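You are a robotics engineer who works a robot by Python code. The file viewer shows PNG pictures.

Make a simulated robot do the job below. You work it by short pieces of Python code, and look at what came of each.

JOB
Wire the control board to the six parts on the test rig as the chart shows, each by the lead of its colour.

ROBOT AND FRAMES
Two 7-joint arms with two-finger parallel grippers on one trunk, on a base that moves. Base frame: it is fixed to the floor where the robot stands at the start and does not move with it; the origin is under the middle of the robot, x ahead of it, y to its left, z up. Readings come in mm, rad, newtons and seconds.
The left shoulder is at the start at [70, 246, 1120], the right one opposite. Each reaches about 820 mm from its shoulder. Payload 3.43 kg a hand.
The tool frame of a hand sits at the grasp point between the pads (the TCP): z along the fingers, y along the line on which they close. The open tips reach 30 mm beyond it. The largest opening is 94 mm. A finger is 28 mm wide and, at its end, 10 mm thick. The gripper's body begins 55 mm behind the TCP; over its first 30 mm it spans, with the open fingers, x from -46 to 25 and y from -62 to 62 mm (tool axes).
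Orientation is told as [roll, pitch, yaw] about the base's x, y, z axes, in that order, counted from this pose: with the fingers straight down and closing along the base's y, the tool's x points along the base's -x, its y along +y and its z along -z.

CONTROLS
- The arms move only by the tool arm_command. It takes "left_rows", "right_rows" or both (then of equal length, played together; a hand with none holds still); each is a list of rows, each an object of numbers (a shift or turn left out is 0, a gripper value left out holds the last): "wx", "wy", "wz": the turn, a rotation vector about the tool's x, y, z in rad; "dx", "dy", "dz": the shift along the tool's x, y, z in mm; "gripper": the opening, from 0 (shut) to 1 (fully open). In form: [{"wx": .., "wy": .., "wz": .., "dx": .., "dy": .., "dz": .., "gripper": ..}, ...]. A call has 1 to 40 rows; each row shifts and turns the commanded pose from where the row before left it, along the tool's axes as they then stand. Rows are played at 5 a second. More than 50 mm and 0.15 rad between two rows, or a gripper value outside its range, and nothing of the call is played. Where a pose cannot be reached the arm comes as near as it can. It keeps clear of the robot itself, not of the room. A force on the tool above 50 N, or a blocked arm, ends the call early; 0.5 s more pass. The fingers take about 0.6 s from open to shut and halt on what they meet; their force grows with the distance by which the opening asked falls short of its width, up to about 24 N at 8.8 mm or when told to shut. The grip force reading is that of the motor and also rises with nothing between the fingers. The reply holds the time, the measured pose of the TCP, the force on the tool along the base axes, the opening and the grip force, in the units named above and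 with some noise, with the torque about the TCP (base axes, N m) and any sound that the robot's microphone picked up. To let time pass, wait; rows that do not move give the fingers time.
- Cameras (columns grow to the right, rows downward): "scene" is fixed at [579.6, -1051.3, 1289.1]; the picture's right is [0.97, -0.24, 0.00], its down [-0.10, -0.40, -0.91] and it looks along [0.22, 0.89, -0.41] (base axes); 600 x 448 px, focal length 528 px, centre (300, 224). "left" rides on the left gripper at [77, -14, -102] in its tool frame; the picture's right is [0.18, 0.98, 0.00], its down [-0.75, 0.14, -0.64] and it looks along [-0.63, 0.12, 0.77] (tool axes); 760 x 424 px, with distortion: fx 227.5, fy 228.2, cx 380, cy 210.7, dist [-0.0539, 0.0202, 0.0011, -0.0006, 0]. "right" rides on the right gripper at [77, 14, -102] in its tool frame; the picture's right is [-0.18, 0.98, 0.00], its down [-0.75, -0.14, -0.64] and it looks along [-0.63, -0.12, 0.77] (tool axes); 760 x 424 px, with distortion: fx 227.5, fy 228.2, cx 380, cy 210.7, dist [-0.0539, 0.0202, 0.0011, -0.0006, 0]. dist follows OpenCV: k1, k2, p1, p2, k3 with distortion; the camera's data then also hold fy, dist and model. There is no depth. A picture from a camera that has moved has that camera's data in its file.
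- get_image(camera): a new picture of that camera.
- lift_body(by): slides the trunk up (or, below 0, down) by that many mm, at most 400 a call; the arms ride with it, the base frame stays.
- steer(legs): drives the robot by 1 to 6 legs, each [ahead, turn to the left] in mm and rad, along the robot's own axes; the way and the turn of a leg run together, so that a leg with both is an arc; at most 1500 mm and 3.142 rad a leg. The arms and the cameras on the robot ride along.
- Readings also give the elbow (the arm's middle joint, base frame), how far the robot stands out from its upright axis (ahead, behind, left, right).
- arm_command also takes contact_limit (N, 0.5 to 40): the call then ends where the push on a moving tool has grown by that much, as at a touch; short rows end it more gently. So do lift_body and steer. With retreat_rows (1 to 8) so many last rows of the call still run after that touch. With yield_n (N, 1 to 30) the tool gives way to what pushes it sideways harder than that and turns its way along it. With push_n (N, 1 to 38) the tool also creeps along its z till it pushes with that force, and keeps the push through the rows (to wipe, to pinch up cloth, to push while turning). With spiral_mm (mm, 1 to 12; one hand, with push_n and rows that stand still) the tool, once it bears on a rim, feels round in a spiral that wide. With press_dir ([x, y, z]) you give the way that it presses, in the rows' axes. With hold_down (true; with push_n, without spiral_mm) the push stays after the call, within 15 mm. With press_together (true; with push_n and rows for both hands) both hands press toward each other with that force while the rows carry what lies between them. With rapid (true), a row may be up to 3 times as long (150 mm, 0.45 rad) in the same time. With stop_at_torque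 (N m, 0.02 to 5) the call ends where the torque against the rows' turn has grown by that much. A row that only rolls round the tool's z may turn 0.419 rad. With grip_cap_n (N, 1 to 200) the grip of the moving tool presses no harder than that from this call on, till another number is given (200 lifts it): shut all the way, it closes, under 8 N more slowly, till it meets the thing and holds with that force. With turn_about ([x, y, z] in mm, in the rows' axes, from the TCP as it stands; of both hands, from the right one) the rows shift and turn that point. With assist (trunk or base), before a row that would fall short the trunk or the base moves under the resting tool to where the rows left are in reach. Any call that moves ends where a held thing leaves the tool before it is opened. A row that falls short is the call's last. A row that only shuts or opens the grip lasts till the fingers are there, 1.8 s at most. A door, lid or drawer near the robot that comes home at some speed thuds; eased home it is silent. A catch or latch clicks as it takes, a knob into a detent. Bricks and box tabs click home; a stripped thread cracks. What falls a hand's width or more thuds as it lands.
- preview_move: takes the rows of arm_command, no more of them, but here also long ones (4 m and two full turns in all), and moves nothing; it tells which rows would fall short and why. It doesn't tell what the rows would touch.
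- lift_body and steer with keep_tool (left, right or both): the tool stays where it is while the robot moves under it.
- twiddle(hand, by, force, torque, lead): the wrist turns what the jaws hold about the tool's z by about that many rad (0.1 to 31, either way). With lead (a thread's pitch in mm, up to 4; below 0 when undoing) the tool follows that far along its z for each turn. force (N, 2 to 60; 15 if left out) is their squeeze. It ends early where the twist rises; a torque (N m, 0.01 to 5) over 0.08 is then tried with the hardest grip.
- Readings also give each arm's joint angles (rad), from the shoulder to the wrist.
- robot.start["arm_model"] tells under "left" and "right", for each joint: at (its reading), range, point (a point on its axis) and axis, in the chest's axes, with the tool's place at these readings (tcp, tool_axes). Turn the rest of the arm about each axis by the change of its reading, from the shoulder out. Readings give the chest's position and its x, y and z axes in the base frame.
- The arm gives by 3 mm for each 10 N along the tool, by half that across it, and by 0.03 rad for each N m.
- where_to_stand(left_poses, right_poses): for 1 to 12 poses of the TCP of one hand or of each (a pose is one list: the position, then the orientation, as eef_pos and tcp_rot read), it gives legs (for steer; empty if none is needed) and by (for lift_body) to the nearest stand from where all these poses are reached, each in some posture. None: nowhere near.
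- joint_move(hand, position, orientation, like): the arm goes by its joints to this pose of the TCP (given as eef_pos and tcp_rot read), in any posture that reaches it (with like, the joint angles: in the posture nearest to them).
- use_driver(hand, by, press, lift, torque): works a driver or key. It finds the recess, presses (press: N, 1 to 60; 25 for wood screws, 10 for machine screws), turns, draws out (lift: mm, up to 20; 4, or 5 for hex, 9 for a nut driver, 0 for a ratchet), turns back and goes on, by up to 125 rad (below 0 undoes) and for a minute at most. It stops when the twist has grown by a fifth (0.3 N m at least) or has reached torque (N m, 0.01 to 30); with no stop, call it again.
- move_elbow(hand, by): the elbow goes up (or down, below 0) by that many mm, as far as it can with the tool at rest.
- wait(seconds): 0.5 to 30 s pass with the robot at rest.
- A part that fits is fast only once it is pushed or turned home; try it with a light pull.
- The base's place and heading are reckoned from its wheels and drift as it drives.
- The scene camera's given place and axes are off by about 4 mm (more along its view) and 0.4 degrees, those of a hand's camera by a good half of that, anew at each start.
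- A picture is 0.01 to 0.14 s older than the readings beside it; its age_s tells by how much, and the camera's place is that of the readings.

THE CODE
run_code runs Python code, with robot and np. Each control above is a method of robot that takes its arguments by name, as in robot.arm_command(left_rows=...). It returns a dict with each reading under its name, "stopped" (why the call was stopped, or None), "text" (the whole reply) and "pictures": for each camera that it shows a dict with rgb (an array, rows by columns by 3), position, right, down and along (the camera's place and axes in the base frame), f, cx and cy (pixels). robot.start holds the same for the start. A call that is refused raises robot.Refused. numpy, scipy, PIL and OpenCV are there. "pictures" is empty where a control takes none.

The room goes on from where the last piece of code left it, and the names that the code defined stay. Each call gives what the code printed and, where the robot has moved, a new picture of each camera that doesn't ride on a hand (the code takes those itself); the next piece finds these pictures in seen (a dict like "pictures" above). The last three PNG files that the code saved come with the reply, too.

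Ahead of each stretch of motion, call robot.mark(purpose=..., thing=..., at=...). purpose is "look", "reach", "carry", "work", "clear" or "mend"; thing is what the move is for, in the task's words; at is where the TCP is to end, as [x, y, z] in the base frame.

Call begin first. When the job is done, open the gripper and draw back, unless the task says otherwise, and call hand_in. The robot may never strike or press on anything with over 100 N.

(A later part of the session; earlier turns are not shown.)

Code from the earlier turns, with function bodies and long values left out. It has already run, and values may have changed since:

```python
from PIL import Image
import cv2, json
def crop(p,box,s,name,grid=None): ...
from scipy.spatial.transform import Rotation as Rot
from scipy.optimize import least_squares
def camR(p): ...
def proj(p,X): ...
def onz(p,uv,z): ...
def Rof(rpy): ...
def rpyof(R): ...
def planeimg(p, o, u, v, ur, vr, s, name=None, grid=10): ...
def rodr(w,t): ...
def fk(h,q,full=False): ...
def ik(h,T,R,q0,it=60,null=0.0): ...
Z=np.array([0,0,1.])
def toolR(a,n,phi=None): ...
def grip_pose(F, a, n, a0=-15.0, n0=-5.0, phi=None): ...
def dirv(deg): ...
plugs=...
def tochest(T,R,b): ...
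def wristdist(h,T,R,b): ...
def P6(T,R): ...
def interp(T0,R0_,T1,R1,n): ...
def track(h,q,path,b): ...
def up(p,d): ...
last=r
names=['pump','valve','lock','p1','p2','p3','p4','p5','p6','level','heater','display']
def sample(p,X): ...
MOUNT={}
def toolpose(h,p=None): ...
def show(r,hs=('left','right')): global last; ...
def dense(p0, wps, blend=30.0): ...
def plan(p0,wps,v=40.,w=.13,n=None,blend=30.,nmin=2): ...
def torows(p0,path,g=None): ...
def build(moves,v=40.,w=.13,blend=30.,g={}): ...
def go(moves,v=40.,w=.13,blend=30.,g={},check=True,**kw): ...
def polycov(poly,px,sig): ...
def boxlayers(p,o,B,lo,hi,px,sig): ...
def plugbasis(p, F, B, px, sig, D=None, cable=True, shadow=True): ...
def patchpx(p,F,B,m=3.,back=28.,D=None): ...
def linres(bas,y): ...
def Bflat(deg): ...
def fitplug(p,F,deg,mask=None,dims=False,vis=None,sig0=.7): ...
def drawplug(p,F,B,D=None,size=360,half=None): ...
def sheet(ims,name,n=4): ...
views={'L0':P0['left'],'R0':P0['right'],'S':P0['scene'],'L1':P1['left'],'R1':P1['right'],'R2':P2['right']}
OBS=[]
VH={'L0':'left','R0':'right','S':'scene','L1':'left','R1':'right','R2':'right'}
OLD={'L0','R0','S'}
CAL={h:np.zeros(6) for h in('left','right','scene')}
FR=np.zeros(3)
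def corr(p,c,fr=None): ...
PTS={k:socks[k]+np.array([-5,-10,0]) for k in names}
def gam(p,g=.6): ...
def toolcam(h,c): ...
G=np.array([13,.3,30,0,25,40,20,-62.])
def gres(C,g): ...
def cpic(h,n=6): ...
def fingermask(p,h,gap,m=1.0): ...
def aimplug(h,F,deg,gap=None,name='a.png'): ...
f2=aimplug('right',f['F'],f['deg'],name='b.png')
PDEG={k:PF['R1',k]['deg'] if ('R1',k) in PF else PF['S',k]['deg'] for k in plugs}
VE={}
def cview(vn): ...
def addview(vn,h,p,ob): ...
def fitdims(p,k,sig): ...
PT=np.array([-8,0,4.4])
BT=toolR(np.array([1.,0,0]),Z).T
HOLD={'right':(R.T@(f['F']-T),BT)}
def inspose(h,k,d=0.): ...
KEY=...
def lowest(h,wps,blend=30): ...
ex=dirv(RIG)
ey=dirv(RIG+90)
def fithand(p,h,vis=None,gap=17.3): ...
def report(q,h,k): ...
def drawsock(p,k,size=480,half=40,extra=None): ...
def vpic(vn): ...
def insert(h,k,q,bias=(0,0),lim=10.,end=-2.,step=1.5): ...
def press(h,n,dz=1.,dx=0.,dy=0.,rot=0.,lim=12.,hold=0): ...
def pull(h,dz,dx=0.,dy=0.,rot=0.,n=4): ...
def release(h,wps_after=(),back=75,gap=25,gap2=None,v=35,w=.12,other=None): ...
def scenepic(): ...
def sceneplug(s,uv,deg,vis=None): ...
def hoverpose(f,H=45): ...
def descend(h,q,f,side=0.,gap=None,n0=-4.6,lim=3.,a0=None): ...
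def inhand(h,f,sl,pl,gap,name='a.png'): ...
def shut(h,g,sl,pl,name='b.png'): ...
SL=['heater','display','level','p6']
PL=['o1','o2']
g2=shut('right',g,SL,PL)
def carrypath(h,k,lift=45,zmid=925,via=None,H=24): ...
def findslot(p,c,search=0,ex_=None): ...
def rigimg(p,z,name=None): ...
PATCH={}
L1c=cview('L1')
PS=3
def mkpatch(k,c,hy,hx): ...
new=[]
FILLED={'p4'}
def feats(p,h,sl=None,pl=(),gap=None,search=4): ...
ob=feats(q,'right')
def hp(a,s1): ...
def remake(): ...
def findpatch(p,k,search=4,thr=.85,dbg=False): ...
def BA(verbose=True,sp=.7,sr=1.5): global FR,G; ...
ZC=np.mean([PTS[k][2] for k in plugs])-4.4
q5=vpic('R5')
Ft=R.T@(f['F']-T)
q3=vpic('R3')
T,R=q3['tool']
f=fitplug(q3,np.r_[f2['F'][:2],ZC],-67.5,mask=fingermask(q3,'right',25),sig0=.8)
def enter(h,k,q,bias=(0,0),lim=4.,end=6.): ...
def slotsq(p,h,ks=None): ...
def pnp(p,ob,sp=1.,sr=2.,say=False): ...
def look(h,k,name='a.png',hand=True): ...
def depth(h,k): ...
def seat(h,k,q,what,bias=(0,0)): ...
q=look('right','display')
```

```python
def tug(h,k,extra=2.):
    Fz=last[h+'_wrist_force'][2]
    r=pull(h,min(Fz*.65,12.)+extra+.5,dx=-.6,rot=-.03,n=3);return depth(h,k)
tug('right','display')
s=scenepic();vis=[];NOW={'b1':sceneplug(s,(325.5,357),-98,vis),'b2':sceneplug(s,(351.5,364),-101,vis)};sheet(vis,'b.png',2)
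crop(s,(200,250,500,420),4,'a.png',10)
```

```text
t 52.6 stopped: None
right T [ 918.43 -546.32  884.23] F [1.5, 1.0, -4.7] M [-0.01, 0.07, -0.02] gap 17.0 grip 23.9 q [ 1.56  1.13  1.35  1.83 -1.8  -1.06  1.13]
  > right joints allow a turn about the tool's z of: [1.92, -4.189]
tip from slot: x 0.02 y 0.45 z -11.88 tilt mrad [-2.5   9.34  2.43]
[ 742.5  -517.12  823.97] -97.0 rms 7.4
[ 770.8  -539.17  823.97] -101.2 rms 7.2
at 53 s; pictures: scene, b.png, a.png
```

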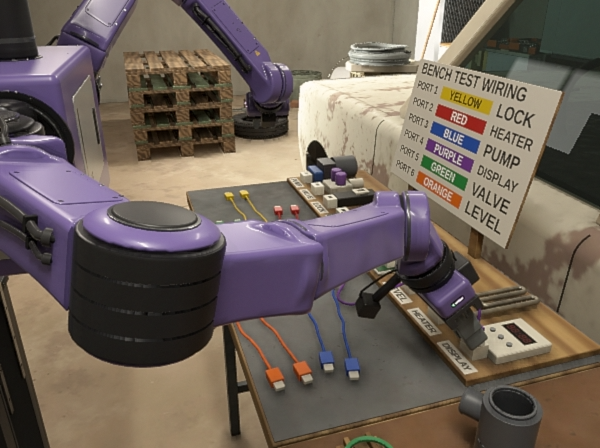

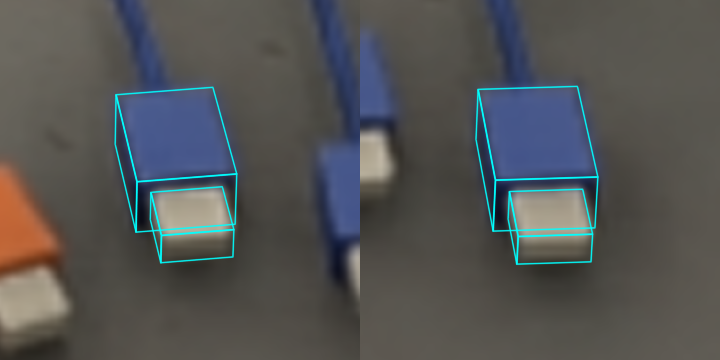

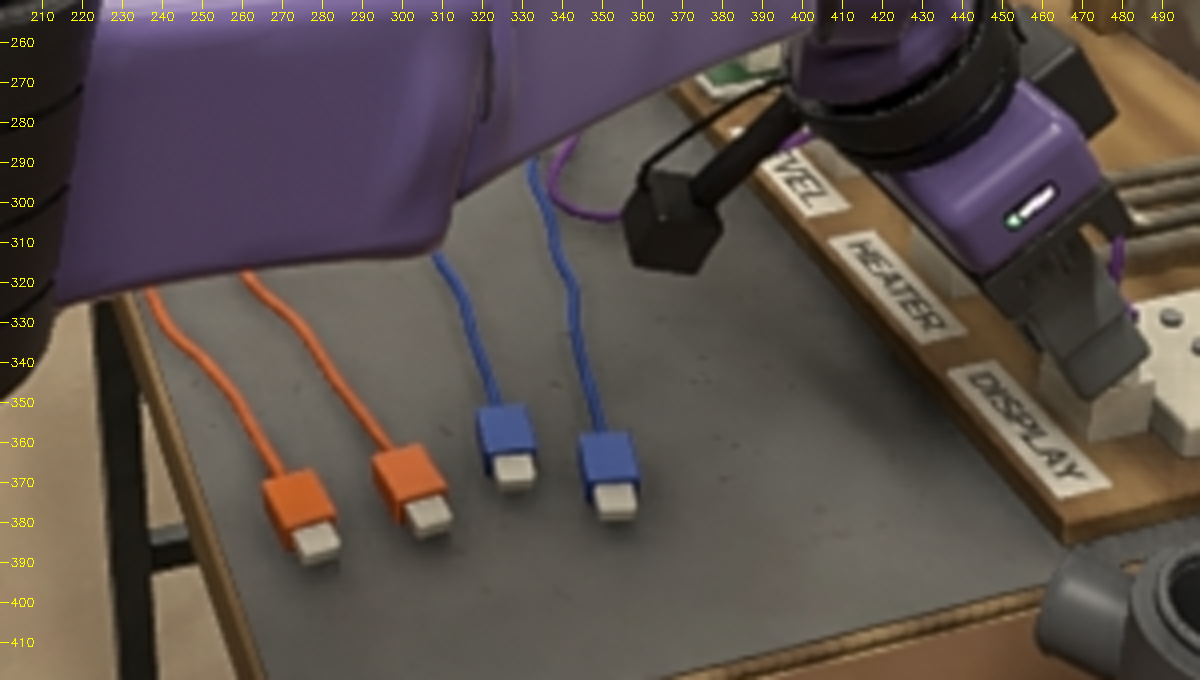

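```python
def onward(h,hv,zmid=945,back=75):
    T,R=toolpose(h);st_=(T-R[:,2]*back,R);mid=interp(*st_,*hv,10)
    return [(mid[6][0]*[1,1,0]+Z*zmid,mid[7][1]),hv]
hv=hoverpose(NOW['b1']);wa=onward('right',hv)
T,R=toolpose('right')
pv=robot.preview_move(right_rows=torows((T,R),plan((T,R),[(T-R[:,2]*75,R)]+wa+[hoverpose(NOW['b1'],0)],v=40,w=.14,blend=25)));print(pv['text'])
if 'every row' in pv['text']:
    robot.mark(purpose='reach',thing='blue lead plug',at=[float(x) for x in hoverpose(NOW['b1'],0)[0]])
    r=release('right',wa,v=40,w=.14)
    s=scenepic();crop(s,(200,150,520,420),4,'b.png',10);p=cpic('right');crop(p,(0,0,760,424),2,'a.png',20)
```

```text
every row is in reach
19 rows
t 57.6 stopped: None
right T [ 745.36 -485.59  894.54] F [0.2, 0.5, 0.6] M [0.01, -0.02, -0.03] gap 25.0 grip 0.0 q [ 1.89  0.42  0.88  1.86 -0.59 -2.47  0.83]
  > right joints allow a turn about the tool's z of: [2.967, -4.014]
at 58 s; pictures: scene, b.png, a.png
```

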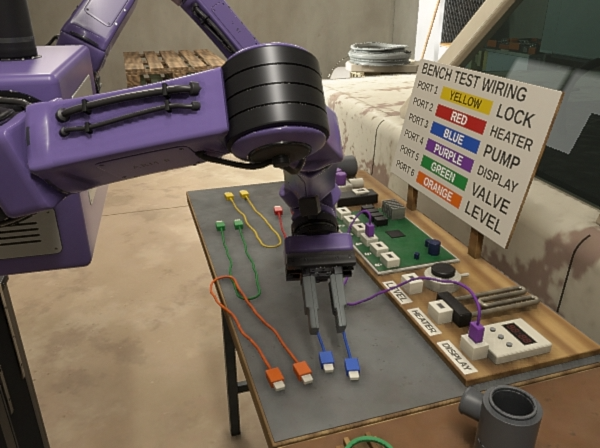

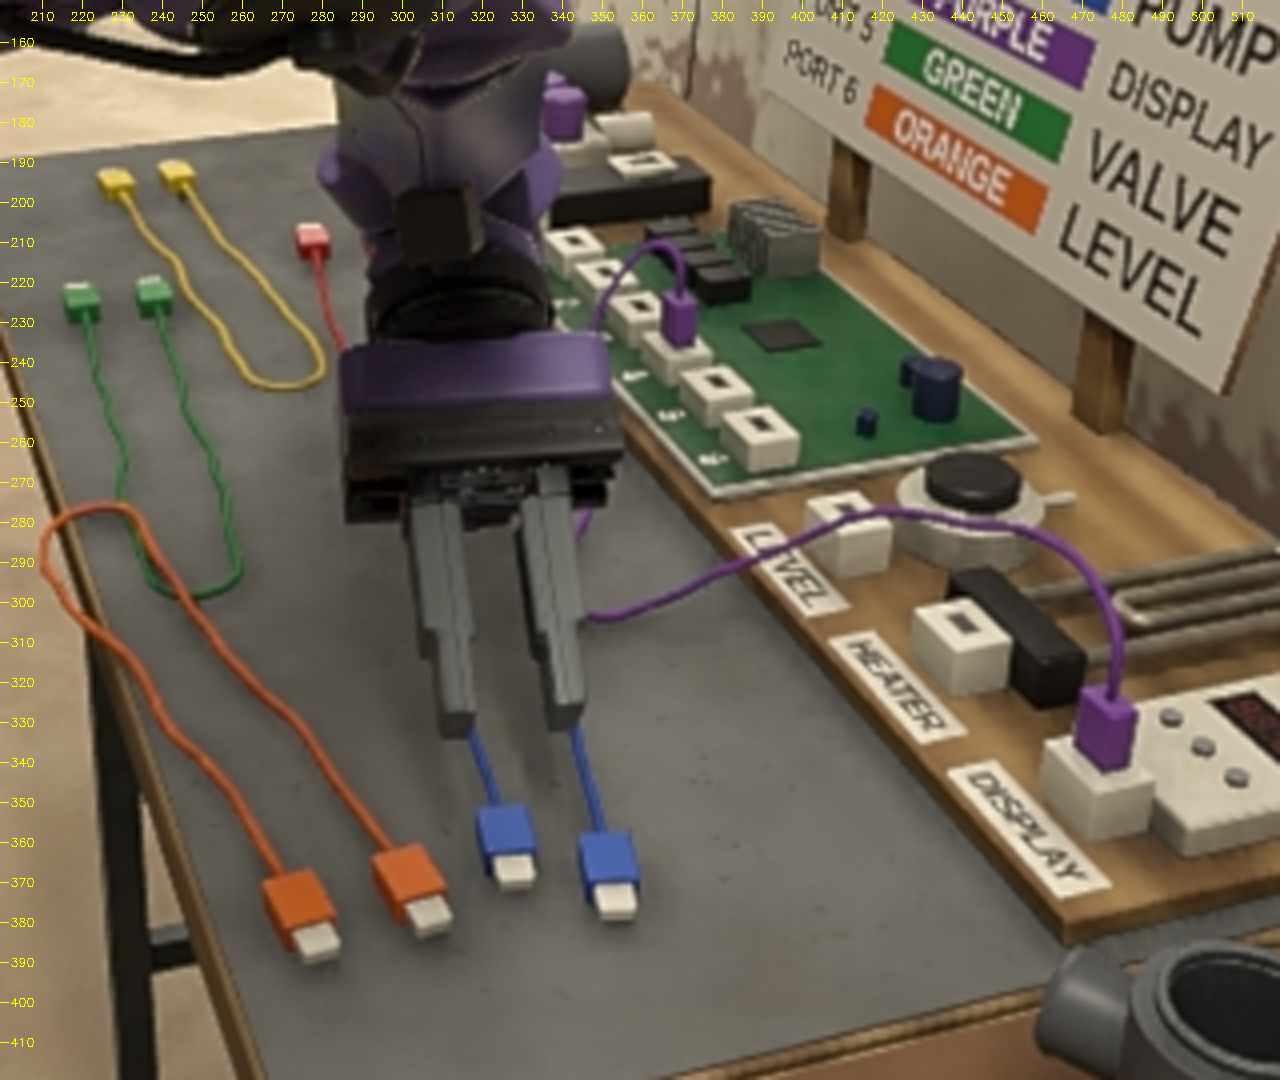

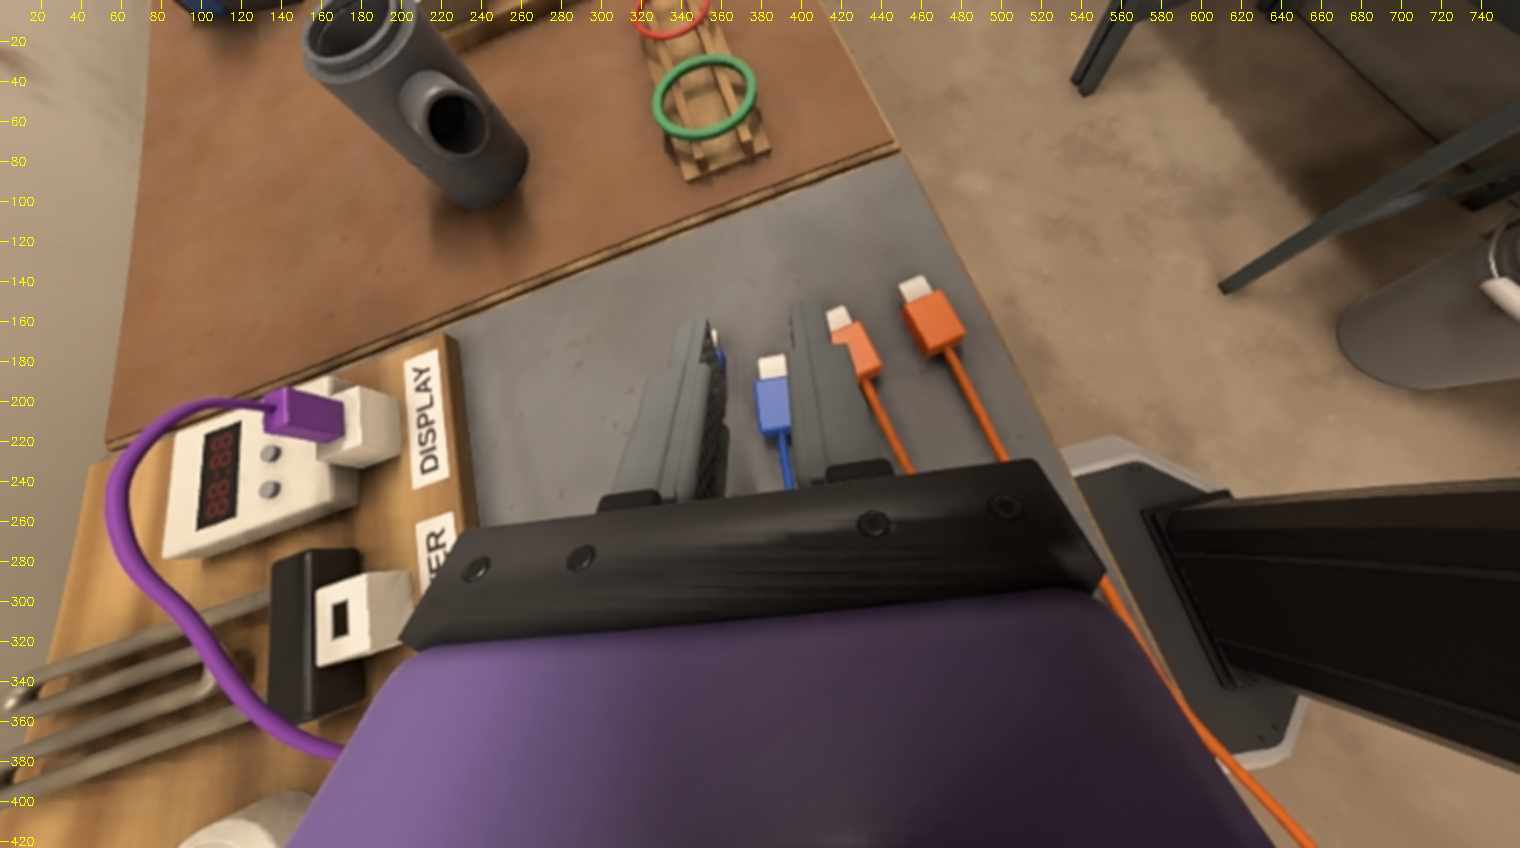

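```python
def aim(h,f,pl=(),gap=25):
    p=cpic(h);q=pnp(p,feats(p,h,None,pl,gap,search=5));q=pnp(p,feats(q,h,None,pl,gap,search=3));vis=[]
    g=fitplug(q,f['F'],f['deg'],mask=fingermask(q,h,gap),sig0=.8 if h=='right' else .6,vis=vis)
    print(q['info'],'| plug',g['F'],'%.1f rms %.1f'%(g['deg'],g['rms']),'moved',g['F']-f['F']);g['vis']=vis[0];return q,g
def inhand(h,f,sl,pl,gap,name='a.png'):
    p=cpic(h);ob=feats(p,h,sl,pl,gap);q=pnp(p,ob);T,R=q['tool'];vis=[];print(q['info'])
    g=fitplug(q,f['F'],f['deg'],mask=fingermask(q,h,gap,0),sig0=.8 if h=='right' else .6,vis=vis)
    Ft=R.T@(g['F']-T);Bt=R.T@Bflat(g['deg']);cn=Bflat(g['deg']).T@(T+R@np.array([-14,0,30])-g['F'])
    print('plug',g['F'],'%.1f rms %.1f'%(g['deg'],g['rms']),'F tool',Ft,'corner',cn,'twist',Rot.from_matrix(BT.T@Bt).as_rotvec()*1000)
    Image.fromarray(np.hstack([vis[0],cv2.resize(p['rgb'][110:250,300:460],(411,360),interpolation=cv2.INTER_CUBIC)])).save(name)
    g.update(Ft=Ft,Bt=Bt,q=q,ob=ob,p=p,corner=cn);return g
def take(h,q,f,pl,side=0.,gap=25,**kw):
    descend(h,q,f,side,**kw);g=inhand(h,f,None,pl,gap);c=g['corner']
    if not(-17.5<c[0]<-13.8 and abs(c[1])<4 and c[2]<-3.3): print('CHECK before shutting');return g
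    return shut(h,g,None,pl)
PL=['o1','o2']
q,f=aim('right',NOW['b1'],PL)
if f['rms']<12 and np.linalg.norm(f['F']-NOW['b1']['F'])<3: g2=take('right',q,f,PL)
```

```text
pnp shift [ 1.17  0.23 -0.27] sd [0.46 0.39 0.27] rms 0.18 n 5 | plug [ 742.34 -516.86  823.97] -96.1 rms 8.3 moved [-0.16  0.26  0.  ]
14 rows
t 60.8 stopped: None
right T [ 743.6  -486.37  846.25] F [0.0, -0.2, 2.5] M [-0.12, -0.03, -0.03] gap 24.8 grip 0.1 q [ 1.75  0.41  0.89  1.8  -0.72 -2.43  0.82]
  > right joints allow a turn about the tool's z of: [2.793, -4.014]
pnp shift [1.34 1.29 1.22] sd [0.36 0.31 0.23] rms 0.27 n 7
plug [ 742.35 -517.13  823.97] -96.6 rms 11.8 F tool [-0.7  -0.6  39.88] corner [-15.72  -0.75  -5.21] twist [-0.45 -1.07 -9.95]
t 61.4 stopped: None
right T [ 745.05 -484.73  848.13] F [0.2, -0.8, 0.8] M [-0.02, 0.01, -0.02] gap 16.8 grip 24.1 q [ 1.75  0.41  0.89  1.8  -0.72 -2.43  0.82]
  > right joints allow a turn about the tool's z of: [2.793, -4.014]
pnp shift [ 0.41  0.07 -0.42] sd [0.34 0.31 0.22] rms 0.32 n 7
plug [ 741.96 -516.96  823.97] -96.4 rms 10.3 F tool [-0.94  0.11 40.15] corner [-15.8   -0.    -4.88] twist [ 0.77  0.44 -6.97]
at 61 s; pictures: scene, a.png, b.png
```

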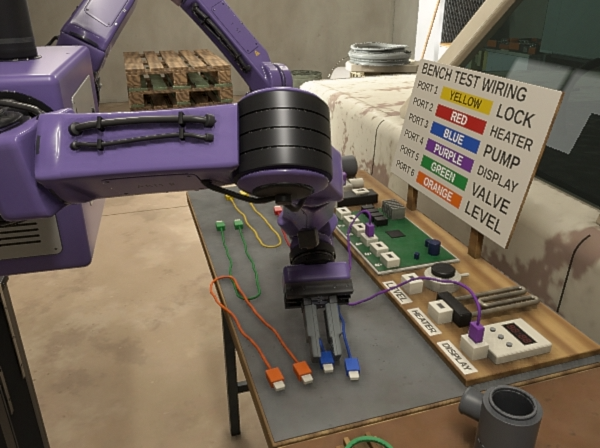

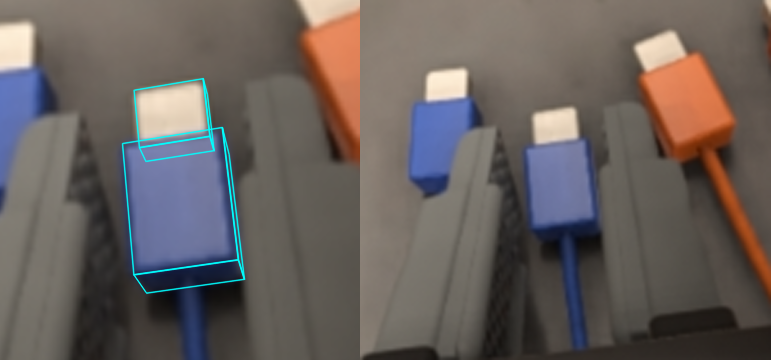

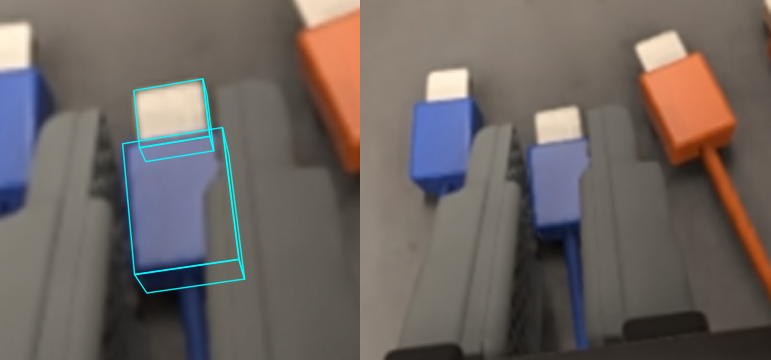

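```python
wps=carrypath('right','p3',via=[((765,-340,935),.5),((830,-165,940),.95)])
pv=go({'right':wps},v=35,w=.13,check='only')
if 'every row' in pv['text']:
    robot.mark(purpose='carry',thing='blue plug to port 3',at=[float(x) for x in inspose('right','p3')[0]])
    r=go({'right':wps},v=35,w=.13,check=False)
    q=look('right','p3');crop(q,(0,0,760,424),2,'b.png',20);crop(scenepic(),(200,150,520,420),4,'c.png',10)
```

```text
preview: every row is in reach
19 rows
t 65.8 stopped: None
right T [ 891.16 -162.59  909.77] F [0.8, 0.4, 0.8] M [0.03, -0.01, -0.04] gap 16.8 grip 23.7 q [ 1.72  0.04  1.24  1.43 -1.63 -1.38  1.9 ]
  > right joints allow a turn about the tool's z of: [1.047, -4.887]
right off target [-0.31 -1.21  1.15] [ 2.37 -1.25 -0.44] mrad
pnp shift [-0.21 -0.1  -0.64] sd [0.15 0.29 0.13] rms 0.24 n 14 ['lock', 'p1', 'p2', 'p3', 'p5', 'level', 'lockR', 'np1', 'np2', 'np3', 'np5', 'np6', 'levelL', 'levelR']
tip from slot: x -0.60 y -1.19 z 12.45 tilt mrad [ 1.96 -0.56 -0.27]
in hand: slip along 0.17, sideways 0.27, turn 0.7 deg, rms 9.8
at 66 s; pictures: scene, a.png, b.png, c.png
```

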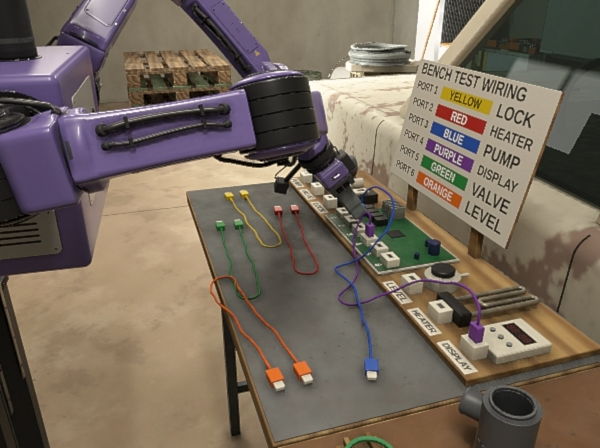

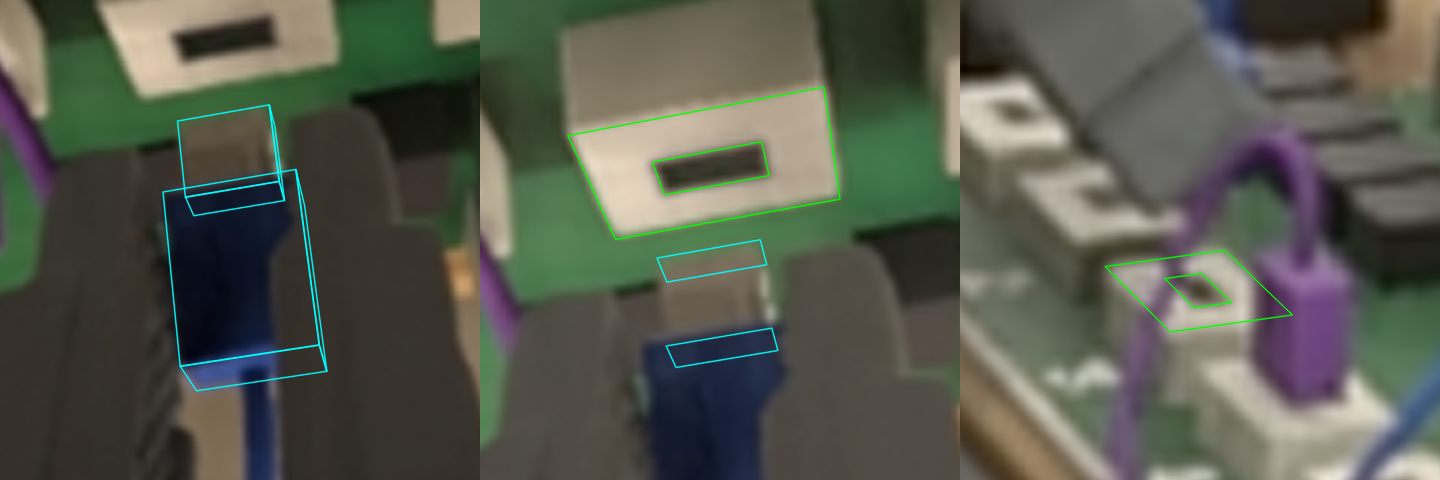

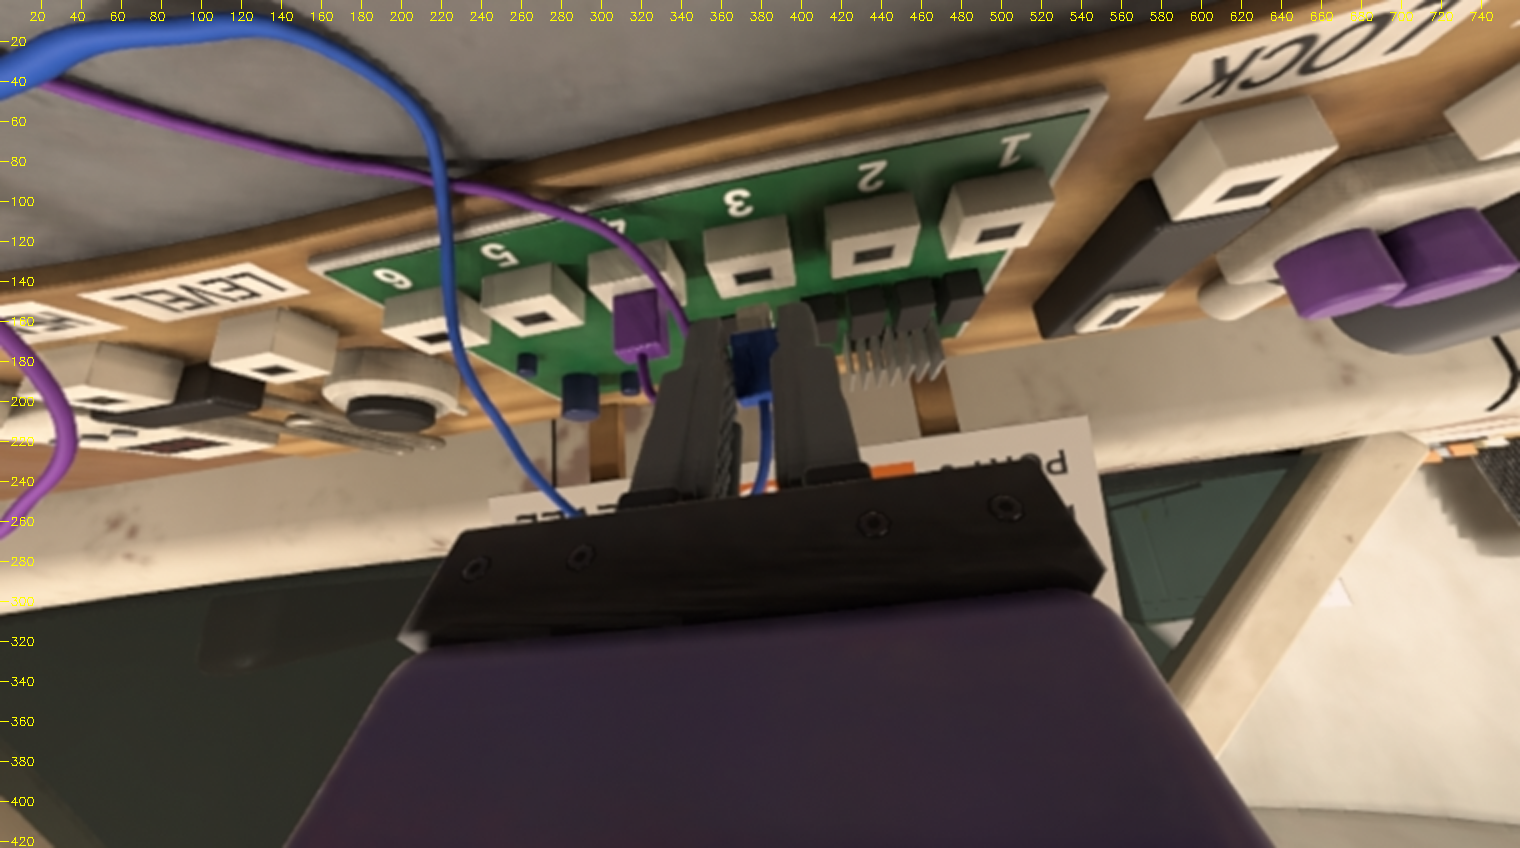

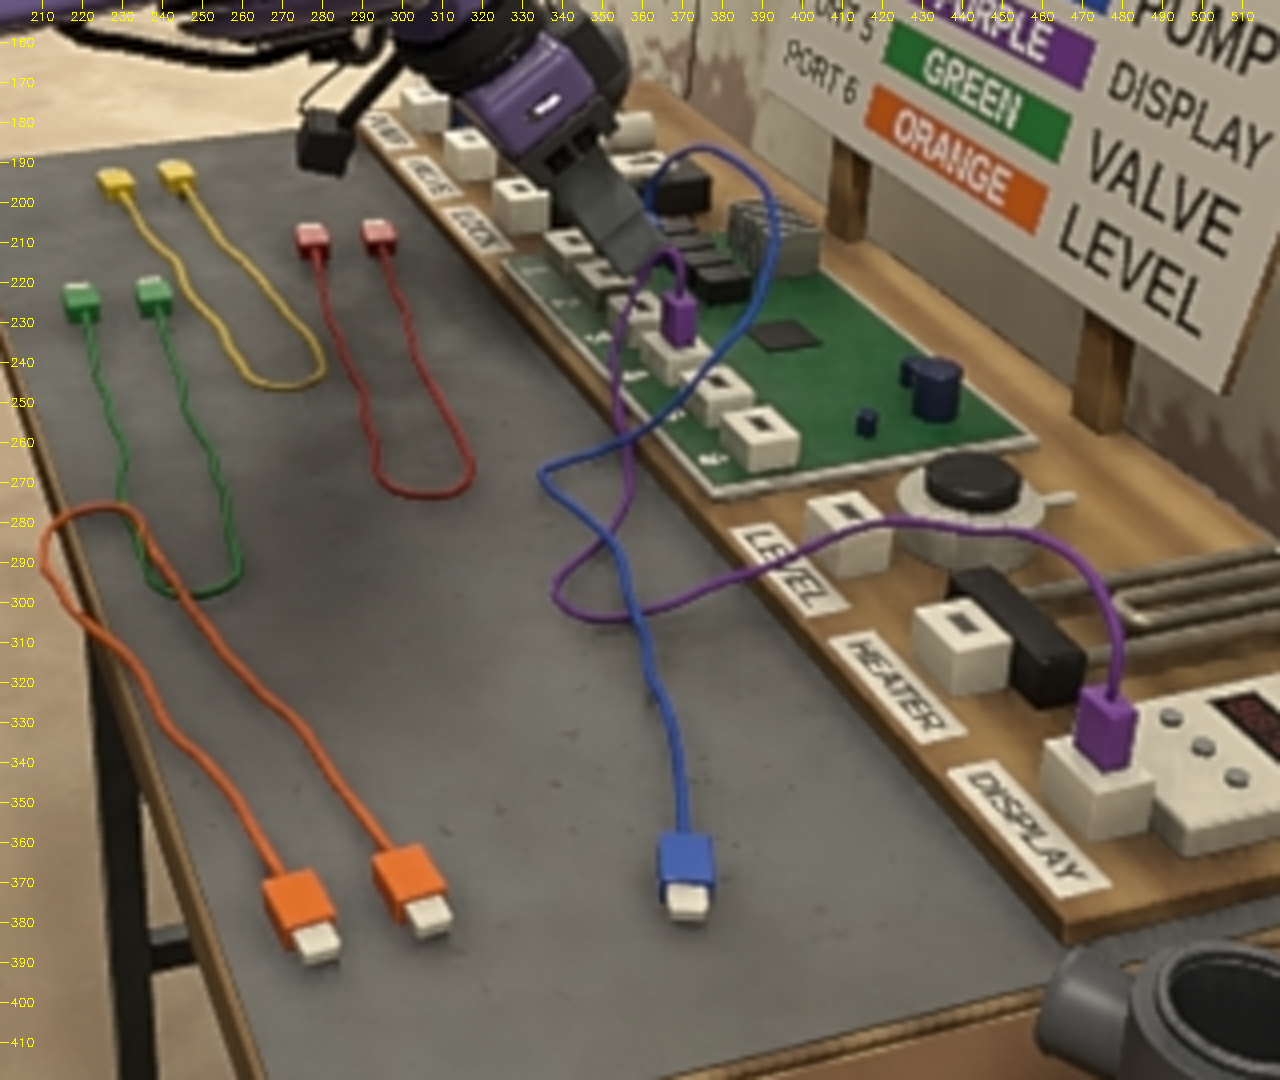

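```python
def seat(h,k,q,what,bias=(0,0),dotug=True):
    robot.mark(purpose='work',thing=what,at=[float(x) for x in inspose(h,k)[0]])
    r=enter(h,k,q,bias,lim=5.,end=8.5);d=depth(h,k)
    if d>10.3: print('NOT ENTERED');return False
    start=d if r['stopped'] else 8.5
    r=press(h,9,(start+8.5)/9,dx=.6,rot=.024,lim=22);FILLED.add(k);d=depth(h,k)
    if 'snap' not in r['text'] or d>.9: print('NOT HOME');return False
    if dotug:
        Fz=last[h+'_wrist_force'][2];r=pull(h,min(Fz*.62,12.)+2.3,dx=-.6,rot=-.026,n=3);d=depth(h,k)
    return d<.9
ok=seat('right','p3',q,'blue plug into port 3');print(ok)
q=look('right','p3');crop(scenepic(),(200,150,520,420),4,'c.png',10)
```

```text
9 rows
t 68.4 stopped: stopped in row 9 (right hand): the force on the tool changed by as much as was asked; the commanded pose now lies on the row's line, as far along as the tool got
right T [ 892.01 -161.08  896.21] F [-2.1, -0.5, -0.3] M [-0.03, 0.04, -0.06] gap 16.8 grip 24.0 q [ 1.67  0.03  1.24  1.41 -1.68 -1.37  1.9 ]
  > right joints allow a turn about the tool's z of: [1.047, -4.887]
  > stopped in row 9 (right hand): the force on the tool changed by as much as was asked; the commanded pose now lies on the row's line, as far along as the tool got
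tip from slot: x 0.23 y 0.01 z -2.29 tilt mrad [-0.08  0.57 -1.29]
t 70.7 stopped: None
right T [ 892.22 -160.65  886.16] F [-1.3, -2.0, 15.6] M [-0.02, -0.33, -0.03] gap 16.8 grip 23.7 q [ 1.65  0.01  1.23  1.38 -1.68 -1.35  1.9 ]
  > right joints allow a turn about the tool's z of: [1.047, -4.887]
  > heard: snap
tip from slot: x 0.15 y 0.41 z -12.05 tilt mrad [-1.32  2.33 -3.64]
t 72.0 stopped: None
right T [ 892.92 -160.25  886.91] F [-1.4, 1.1, -7.7] M [0.01, 0.21, 0.03] gap 16.8 grip 24.2 q [ 1.67  0.02  1.22  1.4  -1.68 -1.35  1.91]
  > right joints allow a turn about the tool's z of: [1.047, -4.887]
tip from slot: x 0.15 y 0.25 z -11.19 tilt mrad [-2.52  3.4  -2.53]
True
pnp shift [-1.12 -0.61 -1.22] sd [0.13 0.28 0.1 ] rms 0.44 n 14 ['lock', 'p1', 'p2', 'p5', 'level', 'heater', 'lockR', 'np1', 'np2', 'np3', 'np5', 'np6', 'levelL', 'levelR']
tip from slot: x 0.15 y 0.25 z -11.19 tilt mrad [-2.52  3.4  -2.52]
in hand: slip along 0.11, sideways -0.01, turn 0.2 deg, rms 7.9
at 72 s; pictures: scene, a.png, c.png
```

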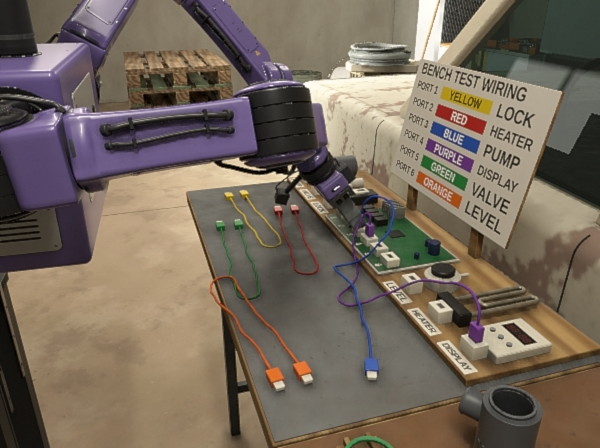

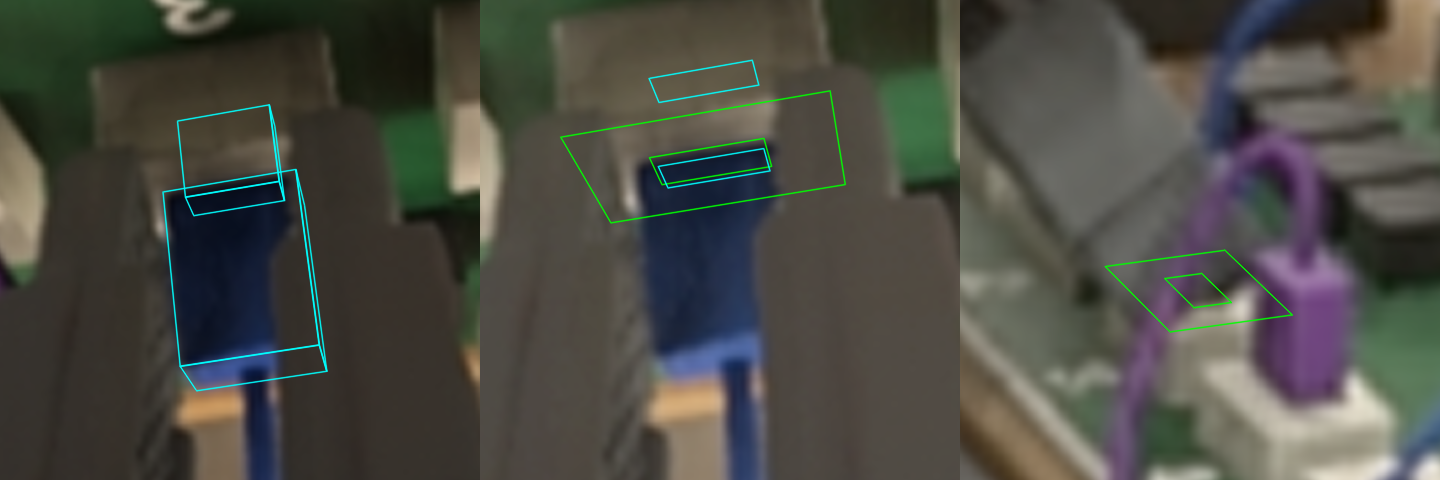

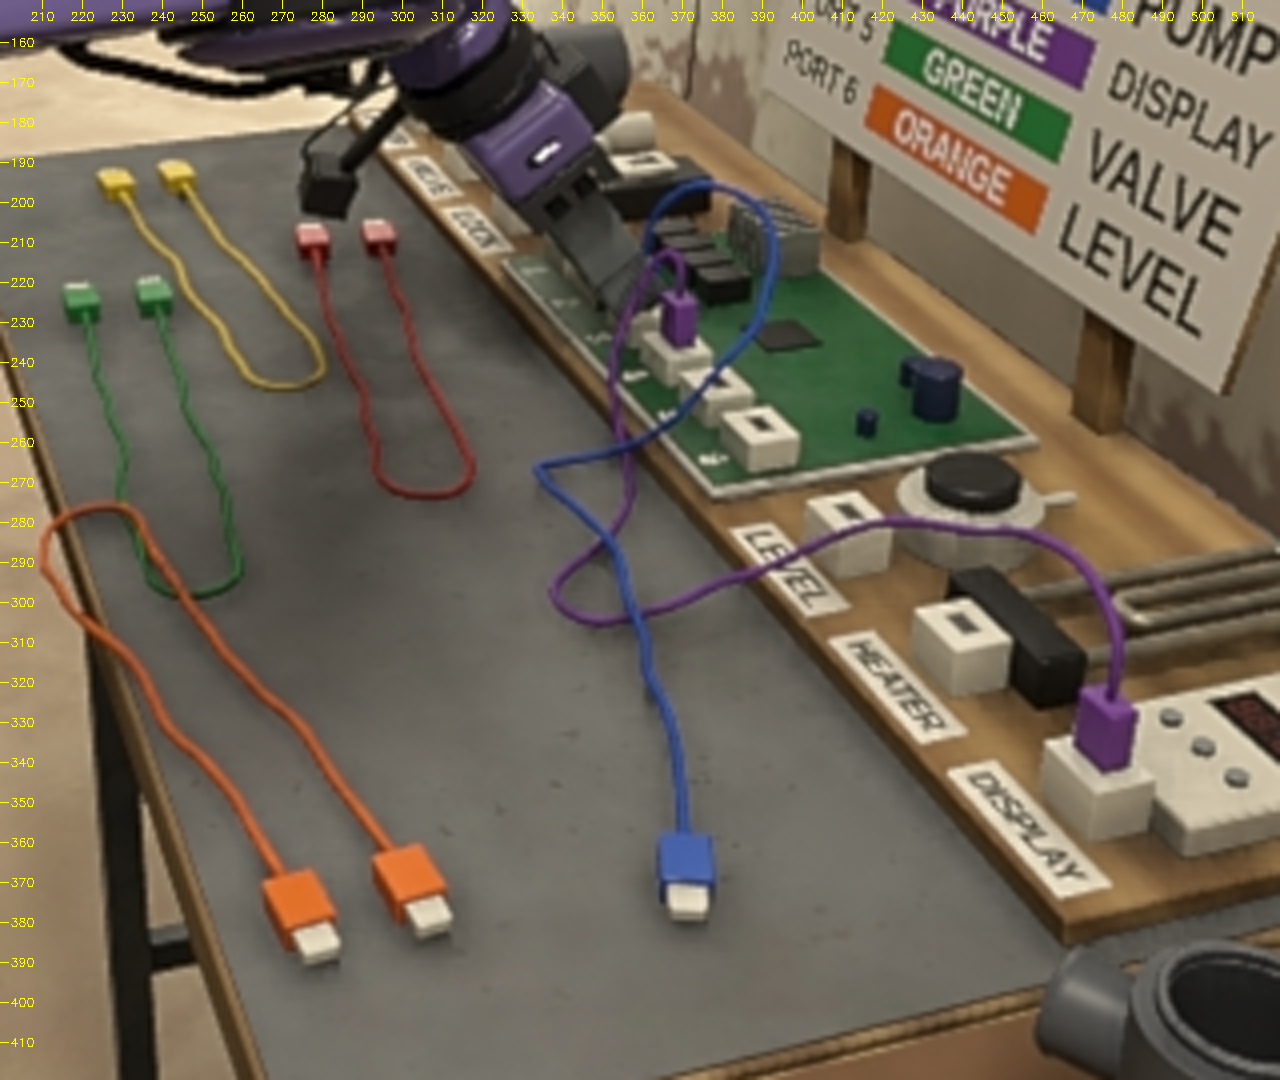

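```python
robot.mark(purpose='mend',thing='blue plug in port 3',at=[float(x) for x in inspose('right','p3')[0]])
r=press('right',5,1.9,dx=.2,rot=.015,lim=24);depth('right','p3')
r=pull('right',6.,dx=-.4,rot=-.015,n=2);depth('right','p3')
```

```text
t 73.3 stopped: None
right T [ 893.09 -160.38  886.45] F [-3.8, -2.3, 7.6] M [-0.05, -0.06, -0.06] gap 16.8 grip 24.1 q [ 1.66  0.01  1.21  1.39 -1.68 -1.35  1.91]
  > right joints allow a turn about the tool's z of: [1.047, -4.887]
tip from slot: x 0.22 y 0.19 z -10.81 tilt mrad [-3.63 -4.14 -5.94]
t 74.2 stopped: None
right T [ 893.31 -159.19  885.79] F [-3.0, -0.3, -2.7] M [-0.05, 0.14, -0.05] gap 16.8 grip 23.5 q [ 1.67  0.01  1.21  1.4  -1.68 -1.35  1.91]
  > right joints allow a turn about the tool's z of: [1.047, -4.887]
tip from slot: x 0.19 y 0.30 z -11.21 tilt mrad [-4.2  -0.04 -6.  ]
at 74 s; pictures: scene
```

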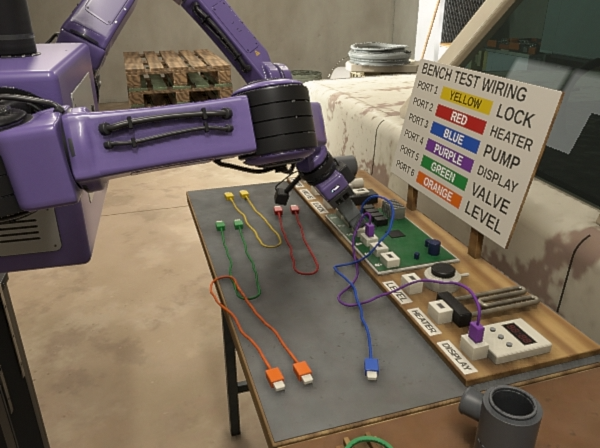

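```python
r=press('right',6,1.8,dx=.0,rot=.022,lim=24);depth('right','p3')
```

```text
t 75.7 stopped: None
right T [ 892.45 -160.1   886.62] F [-0.5, -0.6, 16.2] M [0.01, -0.34, -0.05] gap 16.8 grip 23.7 q [ 1.63  0.02  1.23  1.39 -1.71 -1.35  1.9 ]
  > right joints allow a turn about the tool's z of: [1.047, -4.887]
tip from slot: x 0.23 y 0.38 z -12.12 tilt mrad [-2.61 -7.3  -0.01]
at 76 s; pictures: scene
```

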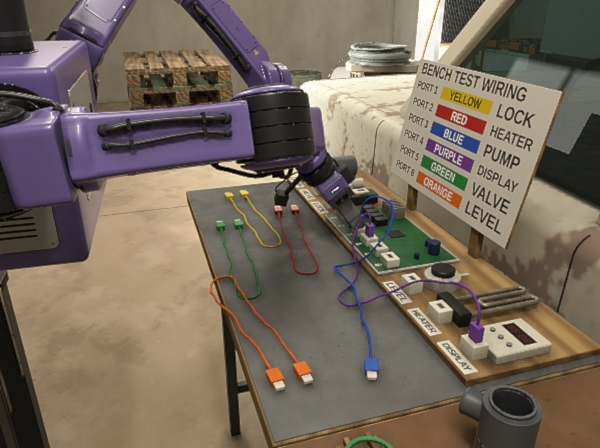

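```python
r=pull('right',7.8,dx=-.4,rot=-.018,n=2);d=depth('right','p3')
def ptsplug(k): return dict(F=PTS[k]-Bflat(PDEG[k])@PT,deg=PDEG[k])
NOW['r2']=ptsplug('r2');NOW['r1']=ptsplug('r1');print(NOW['r2'])
hv=hoverpose(NOW['r2']);wa=onward('right',hv,zmid=950)
parkL=(np.array([740,340,1020.]),toolR(dirv(90),Z))
T,R=toolpose('right');pr=plan((T,R),[(T-R[:,2]*75,R)]+wa+[hoverpose(NOW['r2'],0)],v=40,w=.14,blend=25);cl=toolpose('left')
pv=robot.preview_move(right_rows=torows((T,R),pr),left_rows=torows(cl,plan(cl,[parkL],n=8)+[parkL]*(len(pr)-8)));print(pv['text'])
for T_,R_ in pr: W=T_+KEY@R_.T;i=W[:,2].argmin();print(T_.round(),'low',i,W[i].round(),'cam',(T_+R_@MOUNT['right'][0]).round(),'wrist',(T_-190*R_[:,2]).round())
```

```text
t 76.5 stopped: None
right T [ 892.49 -160.12  886.66] F [-0.3, -0.8, 2.6] M [0.05, -0.11, 0.01] gap 16.8 grip 24.3 q [ 1.64  0.02  1.23  1.4  -1.71 -1.35  1.91]
  > right joints allow a turn about the tool's z of: [1.047, -4.887]
tip from slot: x 0.20 y 0.41 z -12.10 tilt mrad [-0.56 -6.69 -2.21]
{'F': array([824.53,  30.87, 823.95]), 'deg': np.float64(84.16849377683647)}
every row is in reach
[ 887. -160.  894.] low 12 [ 917. -159.  851.] cam [ 765. -154.  932.] wrist [ 778. -167. 1049.]
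[ 872. -161.  915.] low 12 [ 902. -160.  873.] cam [ 749. -155.  954.] wrist [ 762. -168. 1070.]
[ 850. -160.  946.] low 12 [ 879. -158.  903.] cam [ 729. -152.  987.] wrist [ 744. -168. 1103.]
[ 847. -152.  948.] low 12 [ 873. -148.  903.] cam [ 730. -137.  999.] wrist [ 752. -164. 1112.]
[ 846. -143.  948.] low 12 [ 869. -138.  902.] cam [ 734. -123. 1009.] wrist [ 761. -161. 1118.]
[ 844. -134.  948.] low 12 [ 864. -127.  901.] cam [ 739. -111. 1019.] wrist [ 771. -159. 1122.]
[ 843. -125.  949.] low 12 [ 860. -117.  900.] cam [ 745. -100. 1029.] wrist [ 780. -158. 1125.]
[ 841. -117.  949.] low 12 [ 855. -105.  900.] cam [ 752.  -90. 1038.] wrist [ 789. -158. 1127.]
[ 840. -108.  949.] low 12 [851. -94. 900.] cam [ 760.  -81. 1046.] wrist [ 797. -160. 1127.]
[838. -99. 949.] low 12 [848. -82. 901.] cam [ 768.  -74. 1054.] wrist [ 804. -162. 1125.]
[837. -91. 949.] low 12 [844. -71. 902.] cam [ 777.  -69. 1061.] wrist [ 810. -164. 1122.]
[835. -82. 949.] low 12 [841. -59. 903.] cam [ 785.  -65. 1067.] wrist [ 815. -167. 1118.]
[834. -73. 950.] low 12 [838. -47. 905.] cam [ 794.  -62. 1072.] wrist [ 819. -169. 1113.]
[832. -64. 950.] low 12 [835. -35. 907.] cam [ 803.  -60. 1075.] wrist [ 821. -172. 1106.]
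[831. -56. 950.] low 12 [833. -23. 909.] cam [ 811.  -59. 1077.] wrist [ 821. -174. 1098.]
[829. -45. 944.] low 12 [831. -10. 906.] cam [ 818.  -56. 1072.] wrist [ 820. -174. 1083.]
[826. -30. 927.] low 12 [829.   8. 892.] cam [ 823.  -51. 1054.] wrist [ 817. -169. 1057.]
[824. -15. 910.] low 12 [827.  25. 877.] cam [ 828.  -46. 1035.] wrist [ 812. -163. 1029.]
[821.  -2. 883.] low 12 [826.  40. 853.] cam [ 831.  -42. 1005.] wrist [ 806. -156.  993.]
[821.  -1. 857.] low 12 [826.  41. 827.] cam [832. -41. 978.] wrist [ 805. -156.  966.]
[821.  -1. 848.] low 12 [826.  41. 818.] cam [832. -41. 970.] wrist [ 805. -156.  957.]
at 77 s; pictures: scene
```

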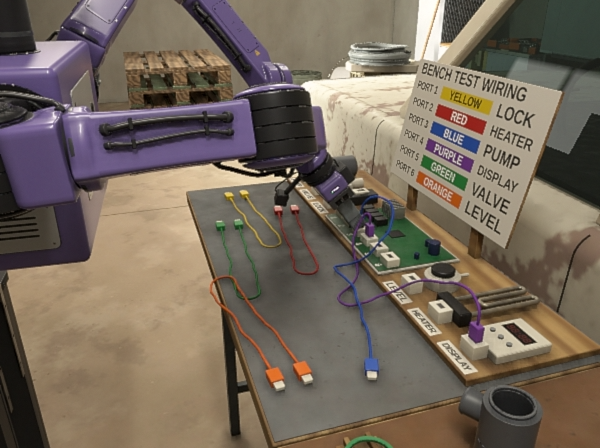

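```python
robot.mark(purpose='reach',thing='red lead plug',at=[float(x) for x in hoverpose(NOW['r2'],0)[0]])
r=release('right',wa,v=40,w=.14,other=([parkL],25/94))
q,f=aim('right',NOW['r2'],['y1','y2'])
crop(q,(0,0,760,424),2,'a.png',20);crop(scenepic(),(200,150,520,420),4,'b.png',10)
```

```text
21 rows
t 81.4 stopped: None
right T [822.51  -1.31 887.99] F [0.5, 0.6, -0.3] M [-0.01, 0.0, 0.03] gap 24.7 grip 0.1 q [ 1.3  -0.02  1.52  1.19 -1.27 -0.61  2.84]
left T [ 740.98  339.89 1018.38] F [0.2, -0.1, 0.1] M [0.02, -0.02, -0.03] gap 25.2 grip 0.0 q [ 2.87  0.63 -0.27  1.97 -1.39 -1.41 -0.5 ]
  > left joints allow a turn about the tool's z of: [2.443, -4.363]
  > right joints allow a turn about the tool's z of: [1.745, -5.76]
pnp shift [-0.07 -1.5   0.22] sd [0.36 0.29 0.3 ] rms 0.34 n 10 | plug [824.84  30.7  823.95] 83.9 rms 7.4 moved [ 0.32 -0.16  0.  ]
at 81 s; pictures: scene, a.png, b.png
```

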